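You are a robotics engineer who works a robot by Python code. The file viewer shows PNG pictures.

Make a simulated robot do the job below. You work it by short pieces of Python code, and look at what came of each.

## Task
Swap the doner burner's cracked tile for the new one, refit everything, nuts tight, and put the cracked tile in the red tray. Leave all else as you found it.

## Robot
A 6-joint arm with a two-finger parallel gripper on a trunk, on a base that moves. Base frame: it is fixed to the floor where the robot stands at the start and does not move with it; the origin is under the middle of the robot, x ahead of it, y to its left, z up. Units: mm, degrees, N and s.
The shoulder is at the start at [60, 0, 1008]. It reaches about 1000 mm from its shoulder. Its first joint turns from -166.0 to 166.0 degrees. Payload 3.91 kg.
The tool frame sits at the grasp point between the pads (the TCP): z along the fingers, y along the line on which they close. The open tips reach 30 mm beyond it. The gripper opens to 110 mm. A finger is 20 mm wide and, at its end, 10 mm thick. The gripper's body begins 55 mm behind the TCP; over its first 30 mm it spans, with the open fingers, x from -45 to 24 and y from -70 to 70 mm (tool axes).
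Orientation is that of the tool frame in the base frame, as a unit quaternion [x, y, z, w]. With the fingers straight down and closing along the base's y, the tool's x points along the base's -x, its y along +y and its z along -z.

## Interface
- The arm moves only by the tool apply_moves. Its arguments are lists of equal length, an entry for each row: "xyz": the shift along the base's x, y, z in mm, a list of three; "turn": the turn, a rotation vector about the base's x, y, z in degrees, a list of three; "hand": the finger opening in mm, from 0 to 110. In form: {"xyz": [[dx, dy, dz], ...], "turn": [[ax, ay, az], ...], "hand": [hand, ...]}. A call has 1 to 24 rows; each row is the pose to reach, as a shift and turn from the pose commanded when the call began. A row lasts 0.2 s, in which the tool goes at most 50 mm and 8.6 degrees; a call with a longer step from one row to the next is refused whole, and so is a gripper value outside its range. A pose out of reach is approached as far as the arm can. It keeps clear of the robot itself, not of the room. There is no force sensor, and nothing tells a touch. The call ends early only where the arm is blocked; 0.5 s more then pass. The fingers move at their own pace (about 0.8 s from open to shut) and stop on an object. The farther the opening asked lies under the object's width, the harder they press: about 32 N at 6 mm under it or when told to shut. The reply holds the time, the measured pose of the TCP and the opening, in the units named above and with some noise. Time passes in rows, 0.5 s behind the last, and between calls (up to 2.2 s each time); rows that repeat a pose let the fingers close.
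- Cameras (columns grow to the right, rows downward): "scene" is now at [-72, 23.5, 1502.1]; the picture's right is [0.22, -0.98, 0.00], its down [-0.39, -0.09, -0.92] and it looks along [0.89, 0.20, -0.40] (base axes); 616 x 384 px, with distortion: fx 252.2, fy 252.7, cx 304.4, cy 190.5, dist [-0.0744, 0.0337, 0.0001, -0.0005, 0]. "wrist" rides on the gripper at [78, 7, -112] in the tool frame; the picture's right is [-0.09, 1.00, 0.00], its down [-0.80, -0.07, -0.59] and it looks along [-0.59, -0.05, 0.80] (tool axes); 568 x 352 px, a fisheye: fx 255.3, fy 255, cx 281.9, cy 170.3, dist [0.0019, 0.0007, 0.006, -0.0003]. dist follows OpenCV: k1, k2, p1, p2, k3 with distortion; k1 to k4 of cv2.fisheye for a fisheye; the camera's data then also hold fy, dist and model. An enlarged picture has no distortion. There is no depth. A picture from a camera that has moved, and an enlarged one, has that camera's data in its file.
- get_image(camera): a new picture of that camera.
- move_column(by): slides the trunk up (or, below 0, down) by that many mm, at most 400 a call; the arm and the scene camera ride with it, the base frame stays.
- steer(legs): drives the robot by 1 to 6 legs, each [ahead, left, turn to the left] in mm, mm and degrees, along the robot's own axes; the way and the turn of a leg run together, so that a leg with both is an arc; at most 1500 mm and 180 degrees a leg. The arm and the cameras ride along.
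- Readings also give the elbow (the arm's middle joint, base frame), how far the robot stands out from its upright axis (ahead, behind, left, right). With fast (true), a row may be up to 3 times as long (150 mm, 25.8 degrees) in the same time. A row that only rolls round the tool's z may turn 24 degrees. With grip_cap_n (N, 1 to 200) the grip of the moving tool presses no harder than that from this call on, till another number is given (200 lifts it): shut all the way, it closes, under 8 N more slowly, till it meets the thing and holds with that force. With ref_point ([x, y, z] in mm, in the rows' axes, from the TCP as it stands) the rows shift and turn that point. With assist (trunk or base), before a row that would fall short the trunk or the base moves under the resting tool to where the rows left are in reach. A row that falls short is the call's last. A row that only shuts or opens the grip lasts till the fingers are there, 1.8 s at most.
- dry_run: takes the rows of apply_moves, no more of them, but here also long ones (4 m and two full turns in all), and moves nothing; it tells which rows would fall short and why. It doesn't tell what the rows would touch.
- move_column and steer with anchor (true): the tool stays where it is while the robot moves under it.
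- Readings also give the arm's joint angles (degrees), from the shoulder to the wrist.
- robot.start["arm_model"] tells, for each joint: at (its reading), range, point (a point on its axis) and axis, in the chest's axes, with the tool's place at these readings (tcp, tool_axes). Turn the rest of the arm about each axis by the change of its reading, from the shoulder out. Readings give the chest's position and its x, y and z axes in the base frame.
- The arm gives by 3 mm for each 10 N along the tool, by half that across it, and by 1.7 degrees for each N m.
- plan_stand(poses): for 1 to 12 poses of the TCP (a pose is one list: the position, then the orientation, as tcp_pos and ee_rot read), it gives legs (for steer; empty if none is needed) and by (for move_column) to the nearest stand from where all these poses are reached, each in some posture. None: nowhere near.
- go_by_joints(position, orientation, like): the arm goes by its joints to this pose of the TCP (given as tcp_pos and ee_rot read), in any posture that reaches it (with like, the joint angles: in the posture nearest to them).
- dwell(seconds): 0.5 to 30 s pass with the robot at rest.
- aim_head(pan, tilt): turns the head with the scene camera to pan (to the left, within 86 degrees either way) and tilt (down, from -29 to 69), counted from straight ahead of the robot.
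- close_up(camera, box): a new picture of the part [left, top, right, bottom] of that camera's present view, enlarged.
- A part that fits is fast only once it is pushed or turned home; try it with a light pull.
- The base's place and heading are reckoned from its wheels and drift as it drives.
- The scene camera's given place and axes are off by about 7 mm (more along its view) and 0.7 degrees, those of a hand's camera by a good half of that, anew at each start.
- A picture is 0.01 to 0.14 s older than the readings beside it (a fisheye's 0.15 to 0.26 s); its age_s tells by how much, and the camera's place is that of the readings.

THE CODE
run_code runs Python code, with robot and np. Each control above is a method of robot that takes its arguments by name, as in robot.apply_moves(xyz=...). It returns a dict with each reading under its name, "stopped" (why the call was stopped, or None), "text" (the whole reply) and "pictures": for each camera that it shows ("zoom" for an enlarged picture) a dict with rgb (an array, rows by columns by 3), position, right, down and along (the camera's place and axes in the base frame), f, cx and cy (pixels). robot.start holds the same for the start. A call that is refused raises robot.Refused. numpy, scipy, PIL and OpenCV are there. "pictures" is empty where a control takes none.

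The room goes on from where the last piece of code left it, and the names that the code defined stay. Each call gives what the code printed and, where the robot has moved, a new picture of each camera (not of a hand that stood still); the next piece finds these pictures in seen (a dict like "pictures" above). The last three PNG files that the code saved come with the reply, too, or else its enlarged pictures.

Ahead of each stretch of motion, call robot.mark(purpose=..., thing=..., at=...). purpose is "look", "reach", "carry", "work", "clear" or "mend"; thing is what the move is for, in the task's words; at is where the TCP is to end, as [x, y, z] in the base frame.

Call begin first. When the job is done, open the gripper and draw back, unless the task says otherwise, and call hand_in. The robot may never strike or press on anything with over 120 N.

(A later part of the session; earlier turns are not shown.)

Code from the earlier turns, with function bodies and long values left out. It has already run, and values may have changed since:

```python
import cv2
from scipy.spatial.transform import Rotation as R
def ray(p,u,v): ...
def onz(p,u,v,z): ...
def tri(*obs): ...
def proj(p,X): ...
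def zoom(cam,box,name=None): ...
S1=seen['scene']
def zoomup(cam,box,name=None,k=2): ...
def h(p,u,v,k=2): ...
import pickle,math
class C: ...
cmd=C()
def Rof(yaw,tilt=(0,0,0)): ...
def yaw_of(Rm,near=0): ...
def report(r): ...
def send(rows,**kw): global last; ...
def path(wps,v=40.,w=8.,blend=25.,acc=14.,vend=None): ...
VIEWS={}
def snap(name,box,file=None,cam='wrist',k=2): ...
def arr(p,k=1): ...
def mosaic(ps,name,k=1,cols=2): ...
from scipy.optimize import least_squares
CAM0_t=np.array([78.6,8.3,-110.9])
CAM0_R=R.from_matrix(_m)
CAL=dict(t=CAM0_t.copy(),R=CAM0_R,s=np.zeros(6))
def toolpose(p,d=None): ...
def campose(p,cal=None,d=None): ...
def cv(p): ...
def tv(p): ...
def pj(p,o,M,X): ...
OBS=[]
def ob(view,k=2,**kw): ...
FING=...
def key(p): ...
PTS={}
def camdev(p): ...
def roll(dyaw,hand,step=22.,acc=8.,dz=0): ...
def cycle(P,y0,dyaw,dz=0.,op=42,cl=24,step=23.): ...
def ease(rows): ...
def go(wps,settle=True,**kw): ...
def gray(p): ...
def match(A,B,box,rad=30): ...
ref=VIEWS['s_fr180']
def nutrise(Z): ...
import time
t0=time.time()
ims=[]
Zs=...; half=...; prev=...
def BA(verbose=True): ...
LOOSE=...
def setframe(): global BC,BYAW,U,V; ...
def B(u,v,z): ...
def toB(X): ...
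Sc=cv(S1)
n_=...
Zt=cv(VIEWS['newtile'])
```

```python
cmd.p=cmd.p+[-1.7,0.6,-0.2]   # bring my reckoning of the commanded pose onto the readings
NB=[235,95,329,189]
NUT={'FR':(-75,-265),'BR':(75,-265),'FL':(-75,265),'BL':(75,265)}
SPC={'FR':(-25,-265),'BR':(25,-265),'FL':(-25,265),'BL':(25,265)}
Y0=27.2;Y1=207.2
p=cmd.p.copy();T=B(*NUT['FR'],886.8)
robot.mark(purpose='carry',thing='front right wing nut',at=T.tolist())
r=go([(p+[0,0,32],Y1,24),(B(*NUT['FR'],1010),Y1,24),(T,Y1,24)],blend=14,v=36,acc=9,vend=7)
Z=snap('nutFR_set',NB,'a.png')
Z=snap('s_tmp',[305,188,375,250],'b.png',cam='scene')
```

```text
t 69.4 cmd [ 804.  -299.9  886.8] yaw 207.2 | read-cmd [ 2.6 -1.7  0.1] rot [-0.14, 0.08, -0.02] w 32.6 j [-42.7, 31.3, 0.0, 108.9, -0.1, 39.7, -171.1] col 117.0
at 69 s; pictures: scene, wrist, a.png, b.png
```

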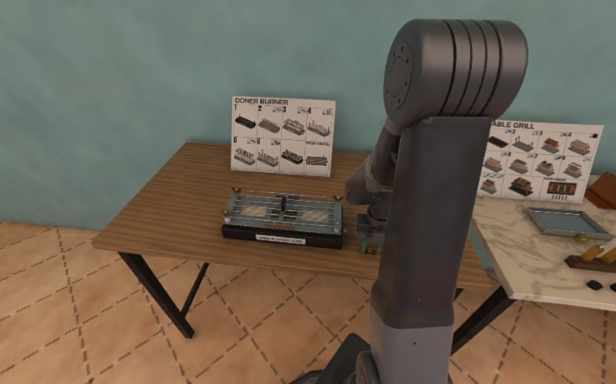

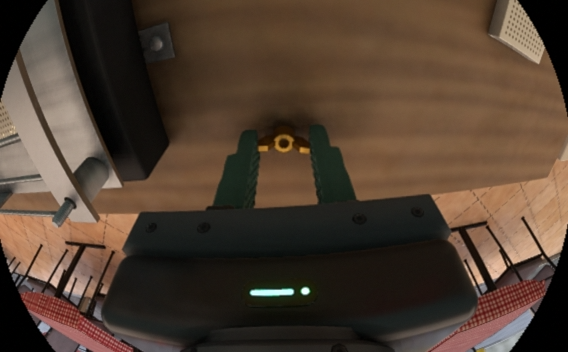

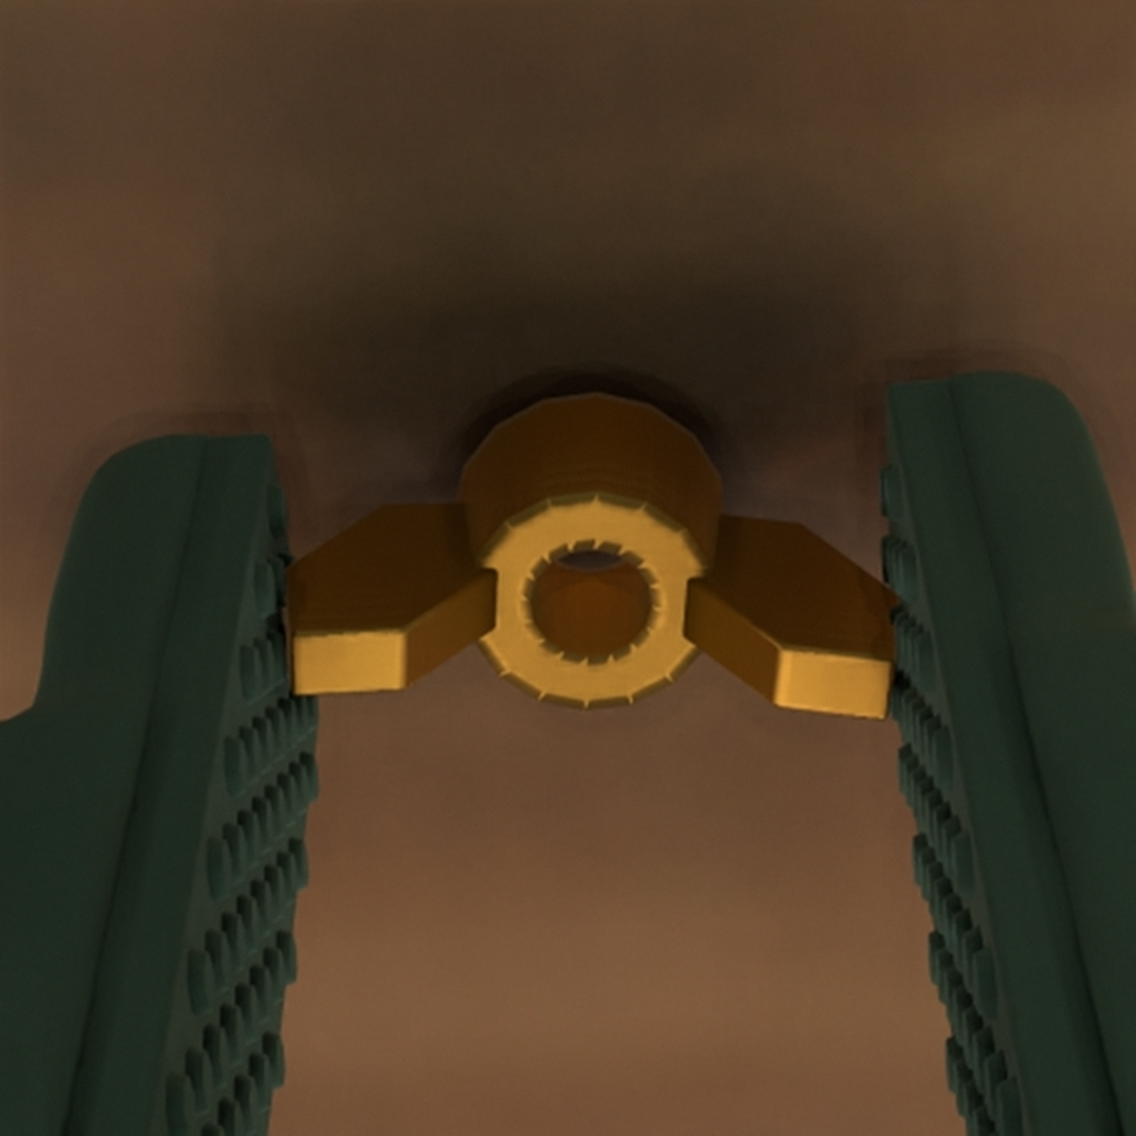

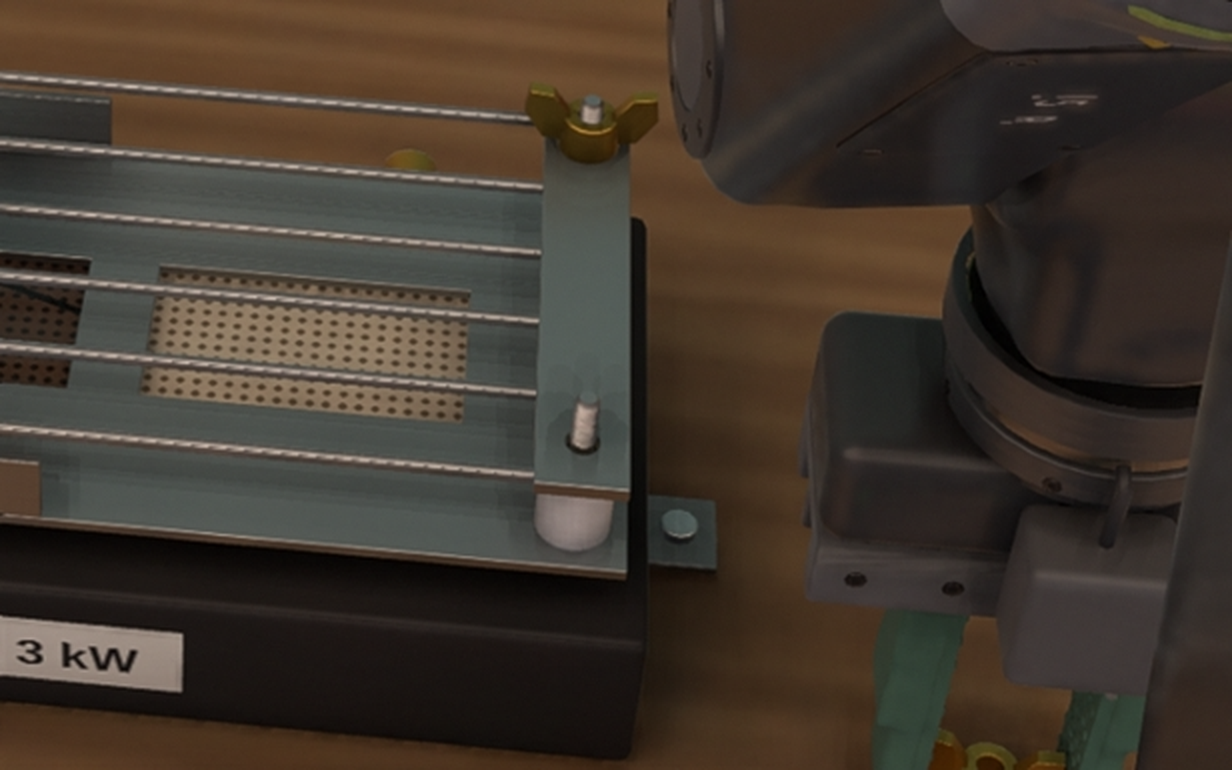

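```python
snap('nutFR_side',[30,120,150,240],'b.png')
snap('nutFR_foot',[110,10,204,104],'c.png')
PUT={'nutFR':(cmd.p.copy(),cmd.yaw)}
def xy(n_,z): return np.r_[PTS[n_][:2],z]
robot.mark(purpose='clear',thing='front right wing nut',at=(cmd.p+[0,0,40]).tolist())
send([(cmd.p,Y1,44)])
Z=snap('nutFR_left',NB)
robot.mark(purpose='reach',thing='back right wing nut',at=xy('BR',972).tolist())
p=cmd.p.copy()
rows=path([(p+[0,0,35],Y1,44),(p+[0,0,125],Y1-45,44),(xy('BR',1015),Y0+10,44),(xy('BR',992),Y0,44)],v=40,w=20,blend=30,acc=14,vend=9)
print(len(rows))
r=send(ease(rows),fast=True)
Z=snap('br_above',NB,'a.png');print(proj(cv(Z),PTS['BR'])[0]*2+.5)
```

```text
t 70.2 cmd [ 804.  -299.9  886.8] yaw 207.2 | read-cmd [ 0.9 -0.8  1.5] rot [-0.14, 0.08, -0.02] w 44.3 j [-42.7, 31.3, 0.0, 108.9, -0.1, 39.9, -171.0] col 117.0  
13
t 73.5 cmd [ 870.5 -152.   992. ] yaw 27.2 | read-cmd [ 2.1 -0.2  0.7] rot [-0.17, 0.2, 0.09] w 44.3 j [-51.8, 34.4, 0.0, 79.5, 0.0, 66.4, 17.8] col 117.0  
[590.2 486.1]
at 73 s; pictures: scene, wrist, b.png, c.png, a.png
```

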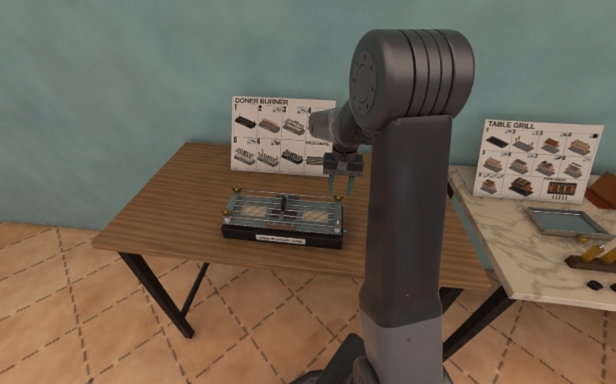

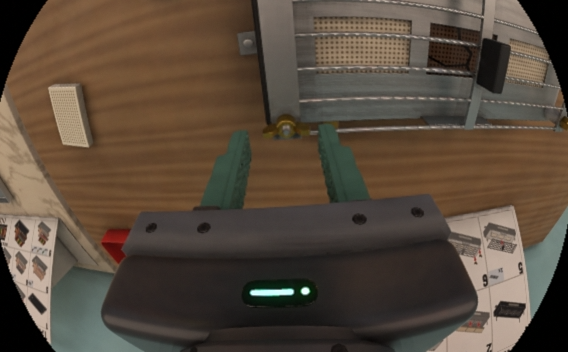

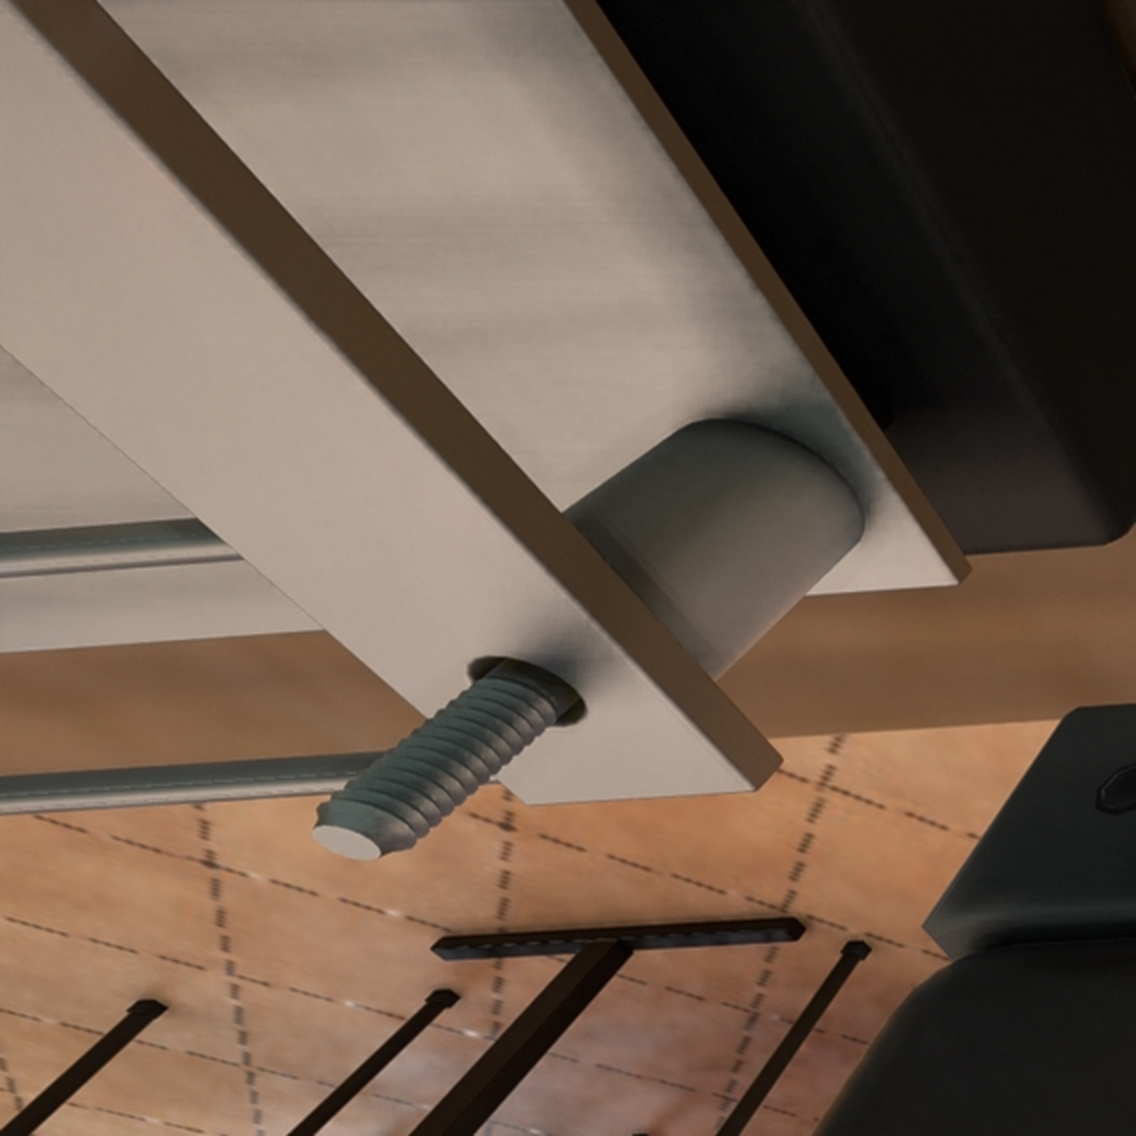

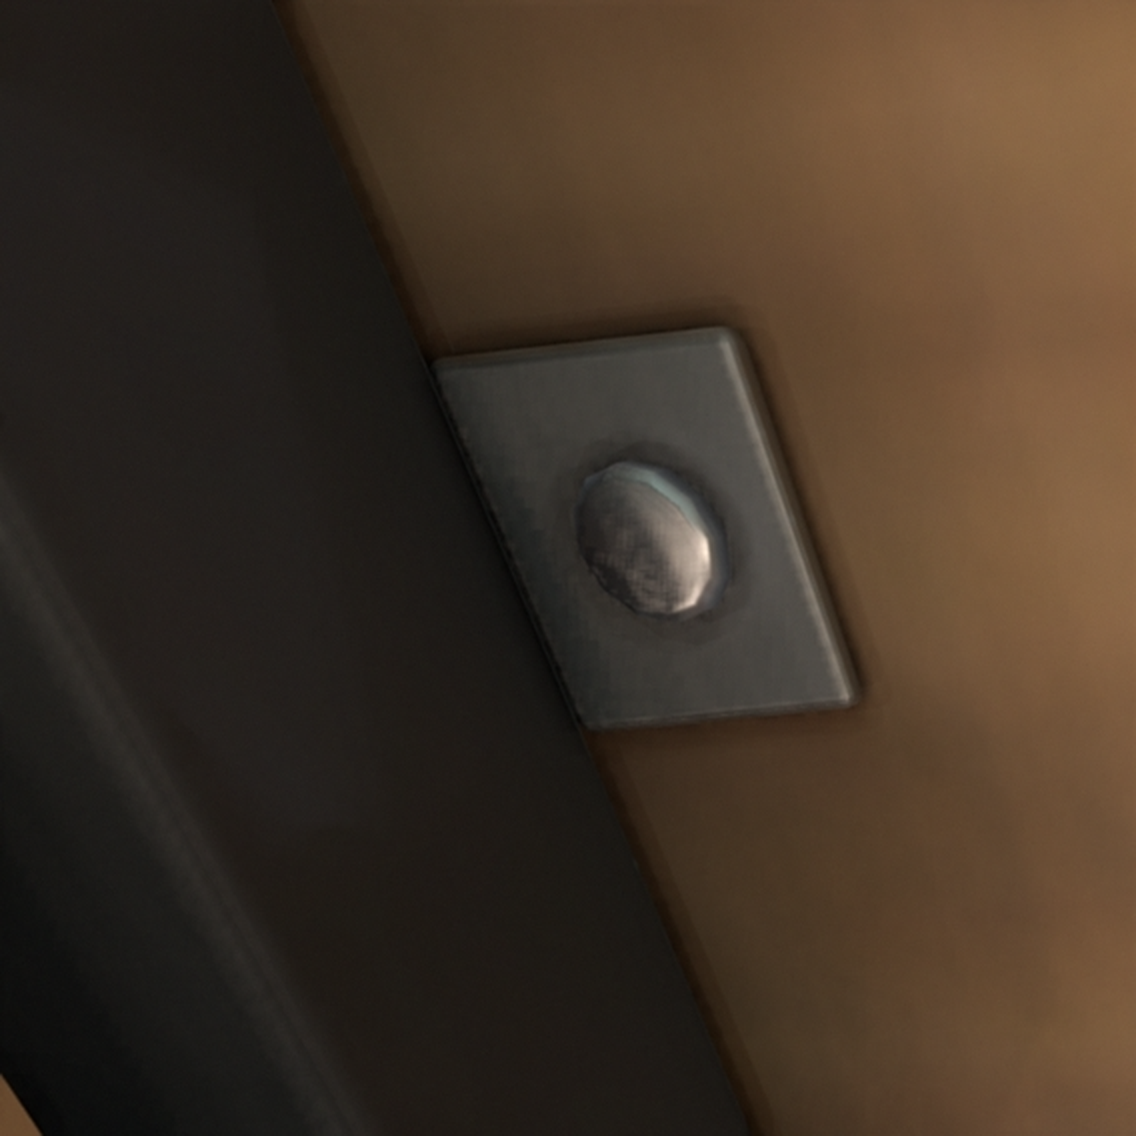

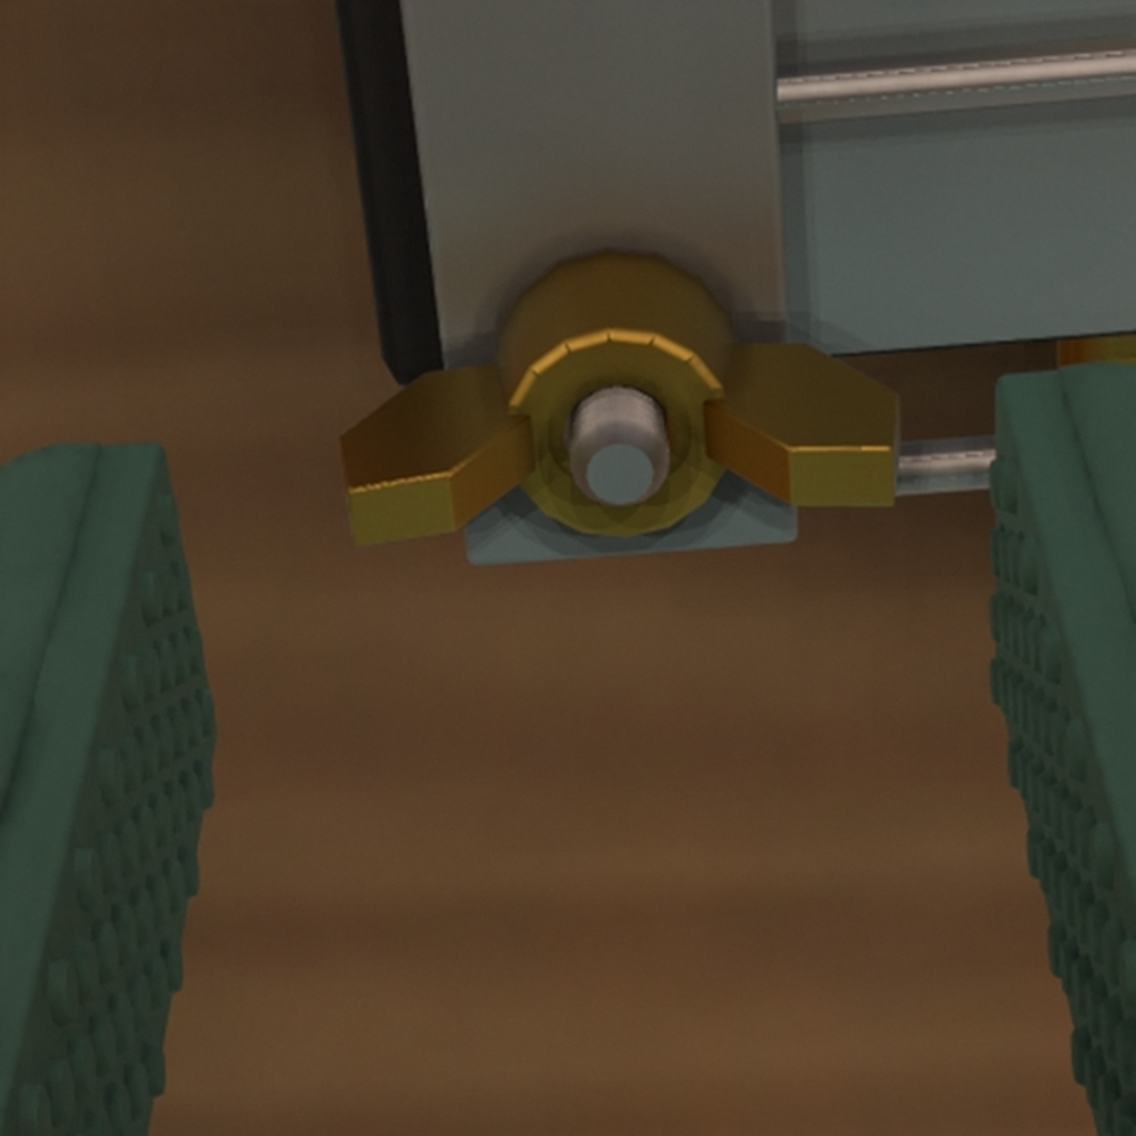

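```python
ob('nutFR_side',FR=(347,843),barFRout=(754,790),barFRin=(527,803),frameFR=(958,583))
ob('nutFR_foot',bolt=(644,544),footF=(846,700))
ob('br_above',BR=(620,473))
snap('br_b',[230,0,424,110],'b.png')
def off(Z,u,v,zw,k=2,ztcp=None):
    "world offset (x,y) of a seen point at height zw from the tool's axis"
    P,yaw,_=Z['cmd']; zt=(P[2] if ztcp is None else ztcp)-zw
    X=onz(*h(tv(Z),u,v,k),zt); return Rof(yaw).apply([X[0],X[1],0])
o=off(VIEWS['br_above'],620,473,952.7,ztcp=992.7);print(o)
def unscrew(P,n=9,z0=972):
    "P: xy over the stud; the hand is just above; ends with the nut in the hand"
    Pz=lambda z:np.r_[P[:2],z]
    rows=path([(Pz(z0),Y0,42)],v=14,acc=8)+[(Pz(z0),Y0,24)]+[(Pz(z0+.5),Y0+a,24) for a in roll(180,24,step=22,acc=6)]
    send(rows)
    for k in range(1,n-1): send(cycle(Pz(z0+.5*k-.3),Y0,180,dz=.8))
    return send(ease(cycle(Pz(z0+.5*(n-1)-.8),Y0,180,dz=4.5)))
P=cmd.p+o
robot.mark(purpose='work',thing='back right wing nut',at=np.r_[P[:2],976].tolist())
r=unscrew(P)
snap('br_end',NB,'a.png',k=1);snap('s_tmp',[312,172,368,222],'c.png',cam='scene',k=1)
```

```text
[-1.2  1.4  0. ]
t 77.5 cmd [ 869.3 -150.6  972.5] yaw 207.2 | read-cmd [ 2.1 -0.9  1.6] rot [0.17, 0.28, 0.09] w 32.7 j [-51.9, 35.7, 0.0, 81.1, 0.3, 63.2, -162.3] col 117.0  
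t 83.8 cmd [ 869.3 -150.6  973. ] yaw 207.2 | read-cmd [ 1.8 -1.1  0.6] rot [-0.03, 0.11, 0.09] w 32.7 j [-52.0, 35.6, 0.0, 81.2, 0.1, 63.1, -162.1] col 117.0  
t 89.9 cmd [ 869.3 -150.6  973.5] yaw 207.2 | read-cmd [ 2.1 -0.9  0.4] rot [0.17, -0.2, -0.02] w 32.7 j [-51.9, 35.5, 0.0, 81.4, 0.1, 62.7, -162.0] col 117.0  
t 95.7 cmd [ 869.3 -150.6  974. ] yaw 207.2 | read-cmd [ 2.5 -0.7  0.6] rot [0.17, -0.2, 0.23] w 32.7 j [-52.0, 35.5, 0.0, 81.3, 0.0, 62.8, -162.1] col 117.0  
t 101.9 cmd [ 869.3 -150.6  974.5] yaw 207.2 | read-cmd [ 2.6 -0.6 -0.2] rot [0.05, -0.22, 0.23] w 32.7 j [-52.0, 35.6, 0.0, 81.2, -0.1, 63.0, -162.1] col 117.0  
t 107.7 cmd [ 869.3 -150.6  975. ] yaw 207.2 | read-cmd [ 1.3 -0.5  1.1] rot [0.17, -0.2, 0.09] w 32.7 j [-52.0, 35.4, 0.0, 81.2, -0.1, 63.0, -162.0] col 117.0  
t 113.6 cmd [ 869.3 -150.6  975.5] yaw 207.2 | read-cmd [ 1.2 -0.6  0.7] rot [-0.08, -0.14, 0.34] w 32.7 j [-52.0, 35.5, 0.0, 81.1, 0.0, 63.3, -162.3] col 117.0  
t 119.4 cmd [ 869.3 -150.6  976. ] yaw 207.2 | read-cmd [ 0.9 -0.9  0.6] rot [0.14, -0.08, -0.27] w 32.7 j [-51.9, 35.3, 0.0, 81.2, 0.1, 63.1, -161.8] col 117.0  
t 125.4 cmd [ 869.3 -150.6  979.7] yaw 207.2 | read-cmd [ 1.9 -1.1  0.7] rot [0.11, 0.03, 0.09] w 32.7 j [-51.9, 35.1, 0.0, 80.8, 0.1, 63.9, -162.2] col 117.0
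at 125 s; pictures: scene, wrist, b.png, a.png, c.png
```

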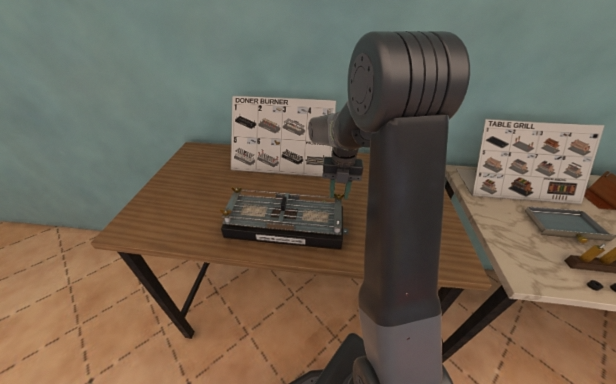

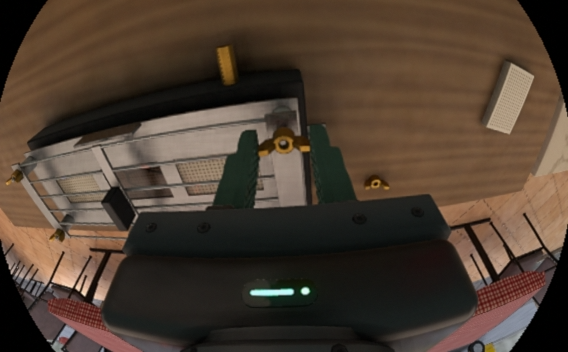

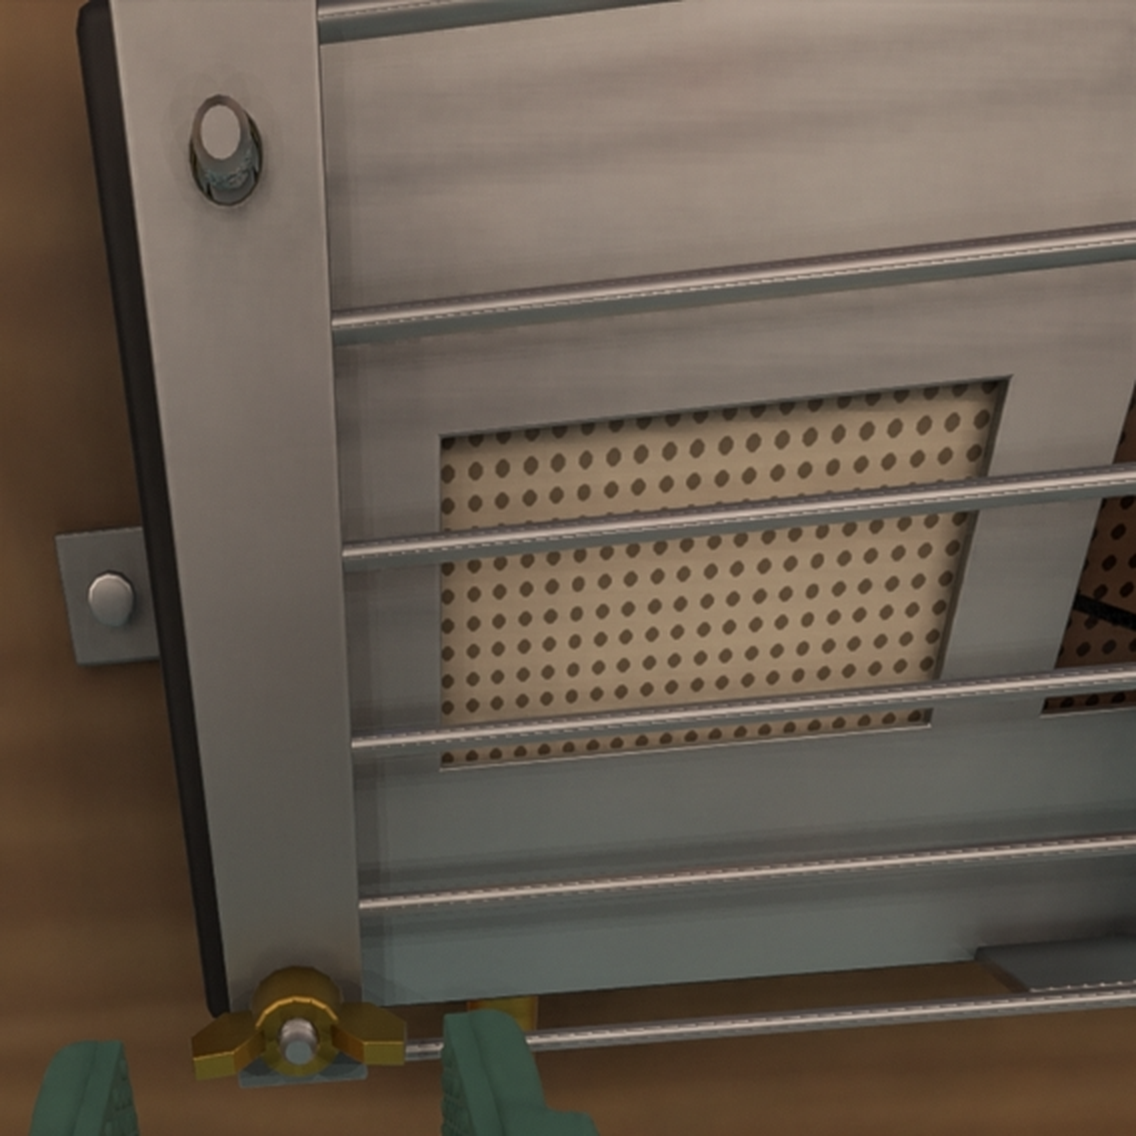

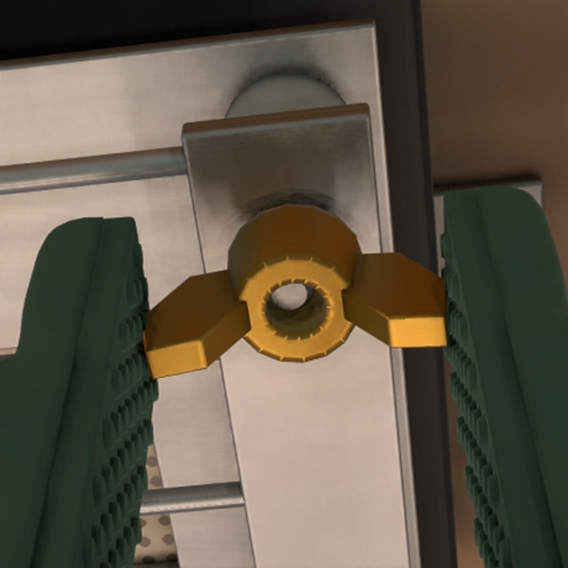

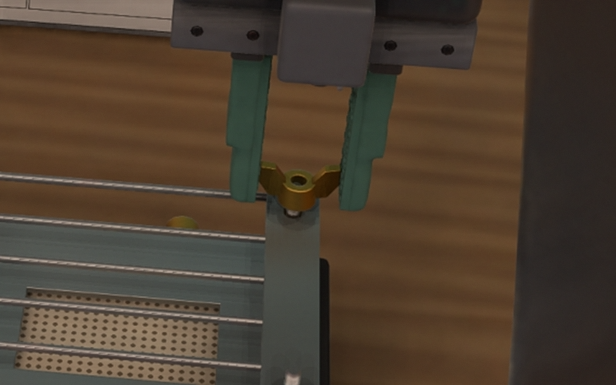

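```python
ob('br_b',FR=(221,131),bolt=(112,598),footF=(56,536),winFR=(440,435),winBR=(441,769),w3FL=(1012,375),w3BL=(931,727))
def put(name,thing,uv,z,yaw,lift=32,ztop=1008,op=44,cl=24):
    p=cmd.p.copy();T=B(*uv,z)
    robot.mark(purpose='carry',thing=thing,at=T.tolist())
    go([(p+[0,0,lift],cmd.yaw,cl),(B(*uv,ztop),yaw,cl),(T,yaw,cl)],blend=14,v=40,acc=10,vend=7)
    Z0=snap(name+'_set',NB)
    PUT[name]=(cmd.p.copy(),cmd.yaw)
    robot.mark(purpose='clear',thing=thing,at=(T+[0,0,40]).tolist())
    send([(cmd.p,yaw,op)])
    return Z0,snap(name+'_left',NB)
Za,Zb=put('nutBR','back right wing nut',NUT['BR'],884.5,203.)
mosaic([VIEWS['nutFR_left'],Za,Zb],'b.png',cols=3)
robot.mark(purpose='reach',thing='front left wing nut',at=xy('FL',972).tolist())
p=cmd.p.copy()
rows=path([(p+[0,0,35],cmd.yaw,44),(p+[0,0,150],cmd.yaw-30,44),(B(0,0,1045),110,44),(xy('FL',1025),Y0+5,44),(xy('FL',992),Y0,44)],v=48,w=20,blend=35,acc=16,vend=9)
print(len(rows))
r=send(ease(rows),fast=True)
Z=snap('fl_above',NB,'a.png');print(proj(cv(Z),PTS['FL'])[0]*2+.5)
```

```text
t 128.0 cmd [ 937.4 -231.3  884.5] yaw 203.0 | read-cmd [ 0.5 -2.6  0.5] rot [-0.27, 0.18, -0.04] w 32.7 j [-40.2, 44.8, 0.0, 82.4, 0.0, 52.9, -169.5] col 117.0  
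t 129.3 cmd [ 937.4 -231.3  884.5] yaw 203.0 | read-cmd [ 0.1 -2.6  0.3] rot [-0.0, -0.0, 0.07] w 43.5 j [-40.2, 44.7, 0.0, 82.6, 0.0, 52.6, -169.5] col 117.0  
17
t 133.9 cmd [628.4  92.1 992. ] yaw 27.2 | read-cmd [ 0.8 -2.4  1.7] rot [-0.03, 0.11, -0.13] w 43.5 j [-86.6, 42.1, 0.0, 66.3, 0.2, 71.6, 52.8] col 117.0  
[590.2 487.2]
at 134 s; pictures: scene, wrist, b.png, a.png
```

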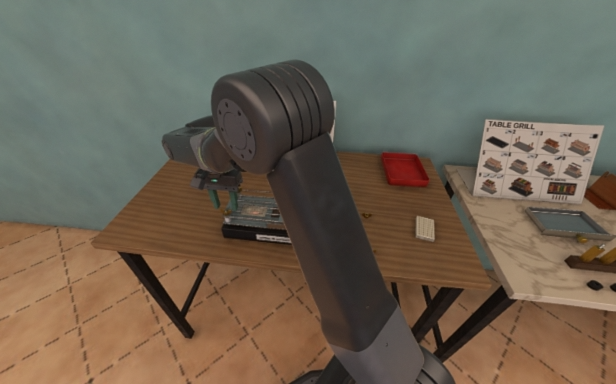

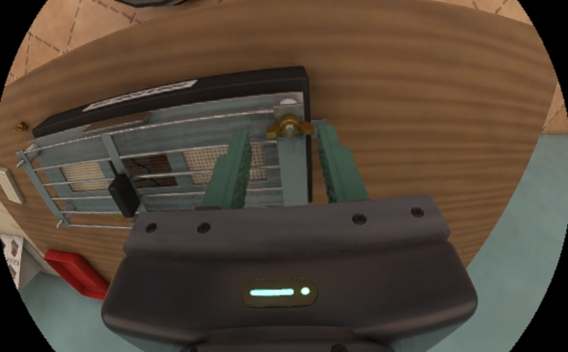

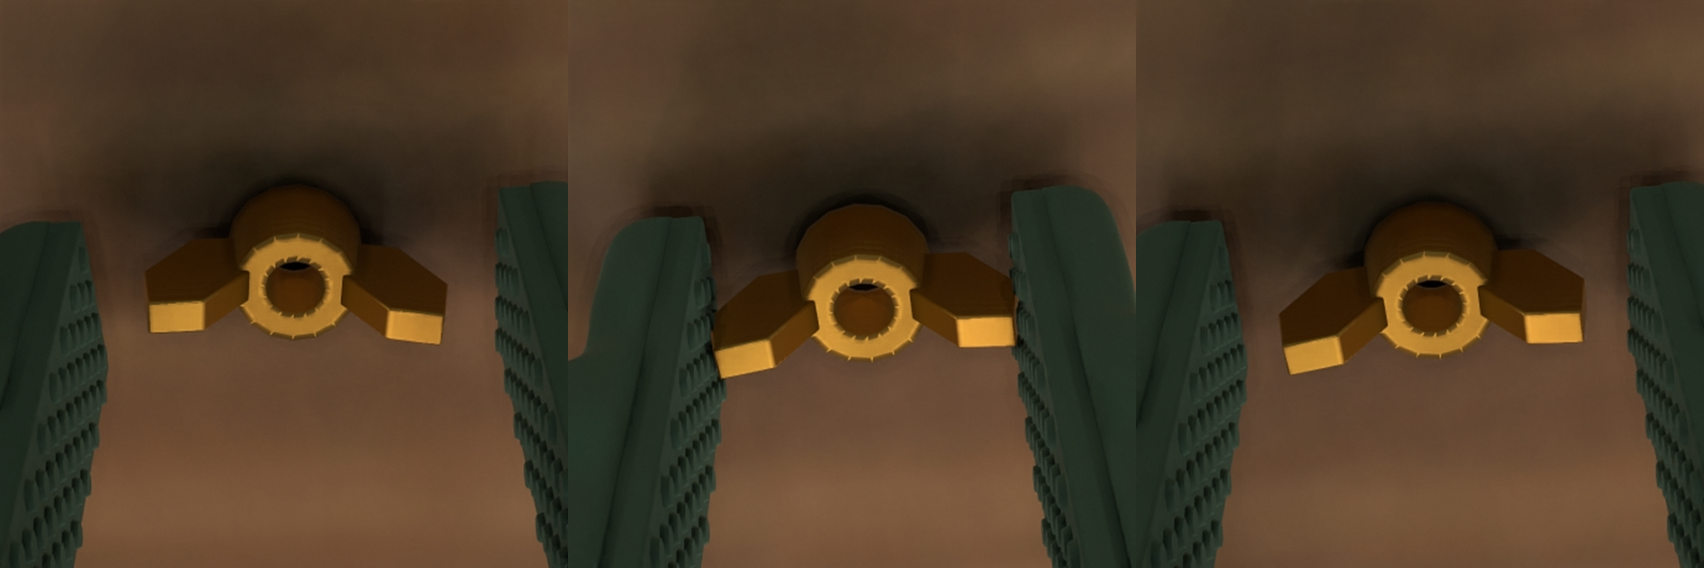

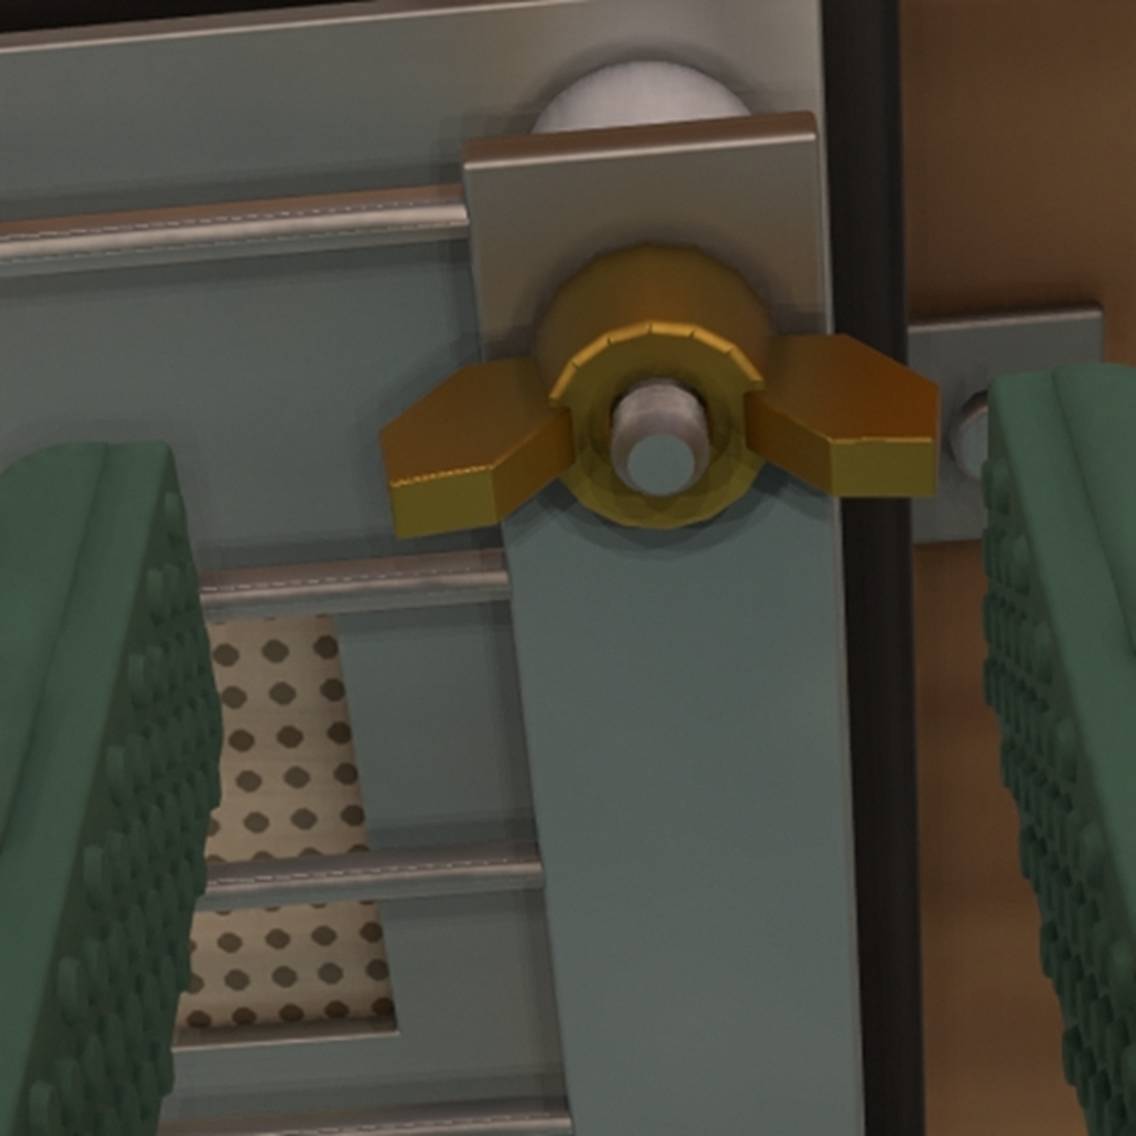

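```python
ob('fl_above',FL=(661,463),barFLin=(465,168),barFLout=(816,137),w1BL=(400,1035))
snap('fl_b',[30,60,330,240],'b.png')
o=off(VIEWS['fl_above'],661,463,952.7,ztcp=993.2);print(o)
P=cmd.p+o;STUD={'FR':np.array([778.4,-199.3]),'BR':np.array([869.3,-150.6]),'FL':P[:2].copy()}
robot.mark(purpose='work',thing='front left wing nut',at=np.r_[P[:2],976].tolist())
r=unscrew(P,z0=971.3)
snap('fl_end',NB,'a.png',k=1);snap('s_tmp',[200,182,256,232],'c.png',cam='scene',k=1)
```

```text
[-2.5  3.5  0. ]
t 137.7 cmd [625.9  95.6 971.8] yaw 207.2 | read-cmd [0.7 0.3 1.4] rot [0.11, 0.03, 0.09] w 32.5 j [-87.1, 43.6, 0.0, 67.3, 0.0, 68.8, -126.8] col 117.0  
t 144.0 cmd [625.9  95.6 972.3] yaw 207.2 | read-cmd [ 0.8 -0.4  1.2] rot [0.11, 0.03, 0.09] w 32.5 j [-87.1, 43.6, 0.0, 67.3, 0.0, 68.8, -127.0] col 117.0  
t 149.8 cmd [625.9  95.6 972.8] yaw 207.2 | read-cmd [ 0.8 -0.4  0.9] rot [0.05, -0.22, 0.09] w 32.5 j [-87.1, 43.6, 0.0, 67.2, -0.1, 69.0, -126.9] col 117.0  
t 155.8 cmd [625.9  95.6 973.3] yaw 207.2 | read-cmd [ 0.3 -0.5  0.5] rot [-0.11, -0.03, -0.13] w 32.5 j [-87.1, 43.7, 0.0, 67.0, -0.1, 69.3, -126.7] col 117.0  
t 161.7 cmd [625.9  95.6 973.8] yaw 207.2 | read-cmd [ 1.8 -1.9  0.8] rot [0.19, -0.31, 0.23] w 32.5 j [-87.1, 43.5, 0.0, 67.3, -0.2, 69.0, -126.9] col 117.0  
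t 167.9 cmd [625.9  95.6 974.3] yaw 207.2 | read-cmd [ 1.  -0.7  0. ] rot [0.19, -0.31, 0.09] w 32.5 j [-87.1, 43.4, 0.0, 67.2, -0.2, 69.0, -126.9] col 117.0  
t 174.0 cmd [625.9  95.6 974.8] yaw 207.2 | read-cmd [ 0.5 -0.9 -0.5] rot [0.11, 0.03, 0.09] w 32.5 j [-87.1, 43.5, 0.0, 67.1, 0.0, 69.2, -127.0] col 117.0  
t 180.3 cmd [625.9  95.6 975.3] yaw 207.2 | read-cmd [1.3 0.1 0.4] rot [0.11, 0.03, 0.09] w 32.5 j [-87.1, 43.4, 0.0, 67.0, -0.1, 69.4, -126.9] col 117.0  
t 186.2 cmd [625.9  95.6 979. ] yaw 207.2 | read-cmd [ 0.9 -1.6  1. ] rot [-0.03, 0.11, 0.21] w 32.5 j [-87.1, 43.2, 0.0, 66.8, 0.0, 69.9, -127.1] col 117.0
at 186 s; pictures: scene, wrist, b.png, a.png, c.png
```

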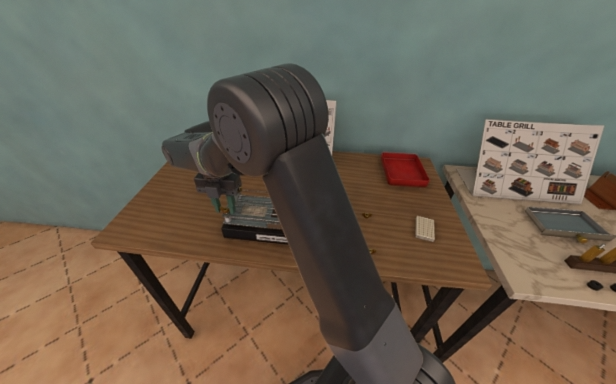

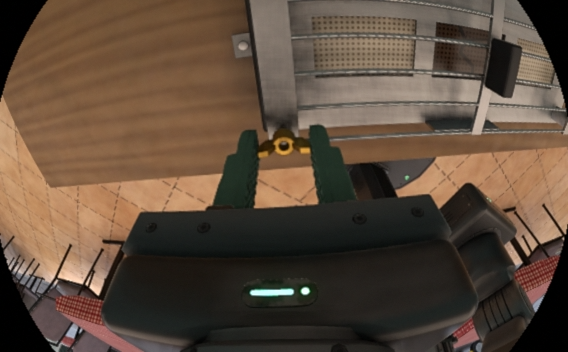

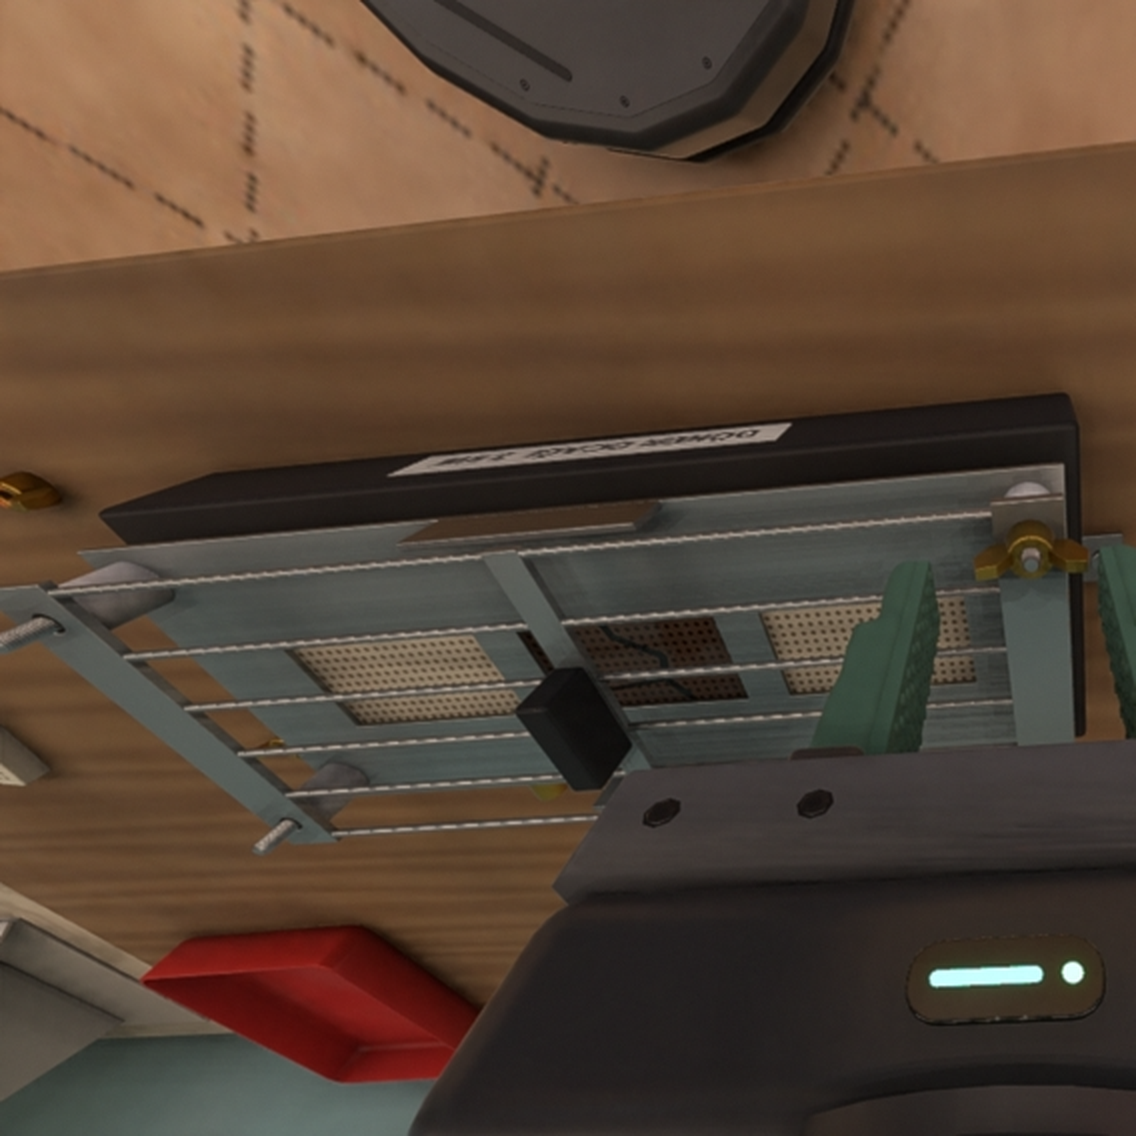

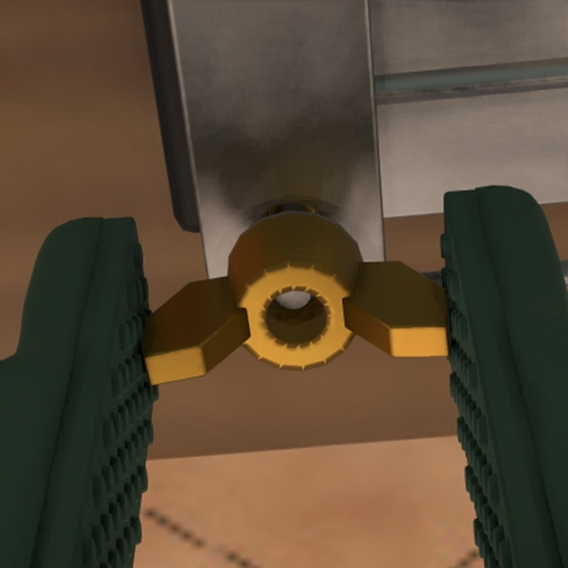

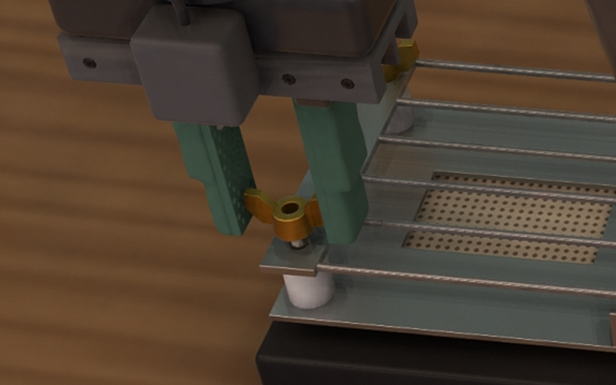

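```python
NUT.update(FL=(-90,268),BL=(45,268));SPC.update(FL=(-45,268),BL=(0,268))
snap('fl_end_b',[230,0,424,110],'c.png')
Za,Zb=put('nutFL','front left wing nut',NUT['FL'],884.0,Y1)
mosaic([Za,Zb],'b.png',cols=2)
PTS['BL'][:2]+=[-1.5,2.]
robot.mark(purpose='reach',thing='back left wing nut',at=xy('BL',972).tolist())
p=cmd.p.copy()
rows=path([(p+[0,0,35],cmd.yaw,44),(p+[0,0,125],cmd.yaw-45,44),(xy('BL',1018),Y0+10,44),(xy('BL',992),Y0,44)],v=44,w=20,blend=30,acc=14,vend=9)
r=send(ease(rows),fast=True)
Z=snap('bl_above',NB,'a.png');print(proj(cv(Z),PTS['BL'])[0]*2+.5)
```

```text
t 188.8 cmd [546.8 167.2 884. ] yaw 207.2 | read-cmd [ 0.1 -2.1  0.7] rot [-0.03, 0.11, 0.09] w 32.5 j [-95.2, 56.1, 0.0, 59.0, 0.0, 64.7, -118.8] col 117.0  
t 189.6 cmd [546.8 167.2 884. ] yaw 207.2 | read-cmd [ 0.3 -2.   1. ] rot [-0.11, -0.03, 0.09] w 43.4 j [-95.2, 56.1, 0.0, 58.9, -0.1, 64.9, -118.8] col 117.0  
t 192.9 cmd [719.  141.5 992. ] yaw 27.2 | read-cmd [ 2.1 -1.2 -0.1] rot [-0.17, 0.2, 0.23] w 43.4 j [-79.5, 52.3, 0.0, 47.8, 0.1, 80.1, 45.4] col 117.0  
[590.2 487. ]
at 193 s; pictures: scene, wrist, c.png, b.png, a.png
```

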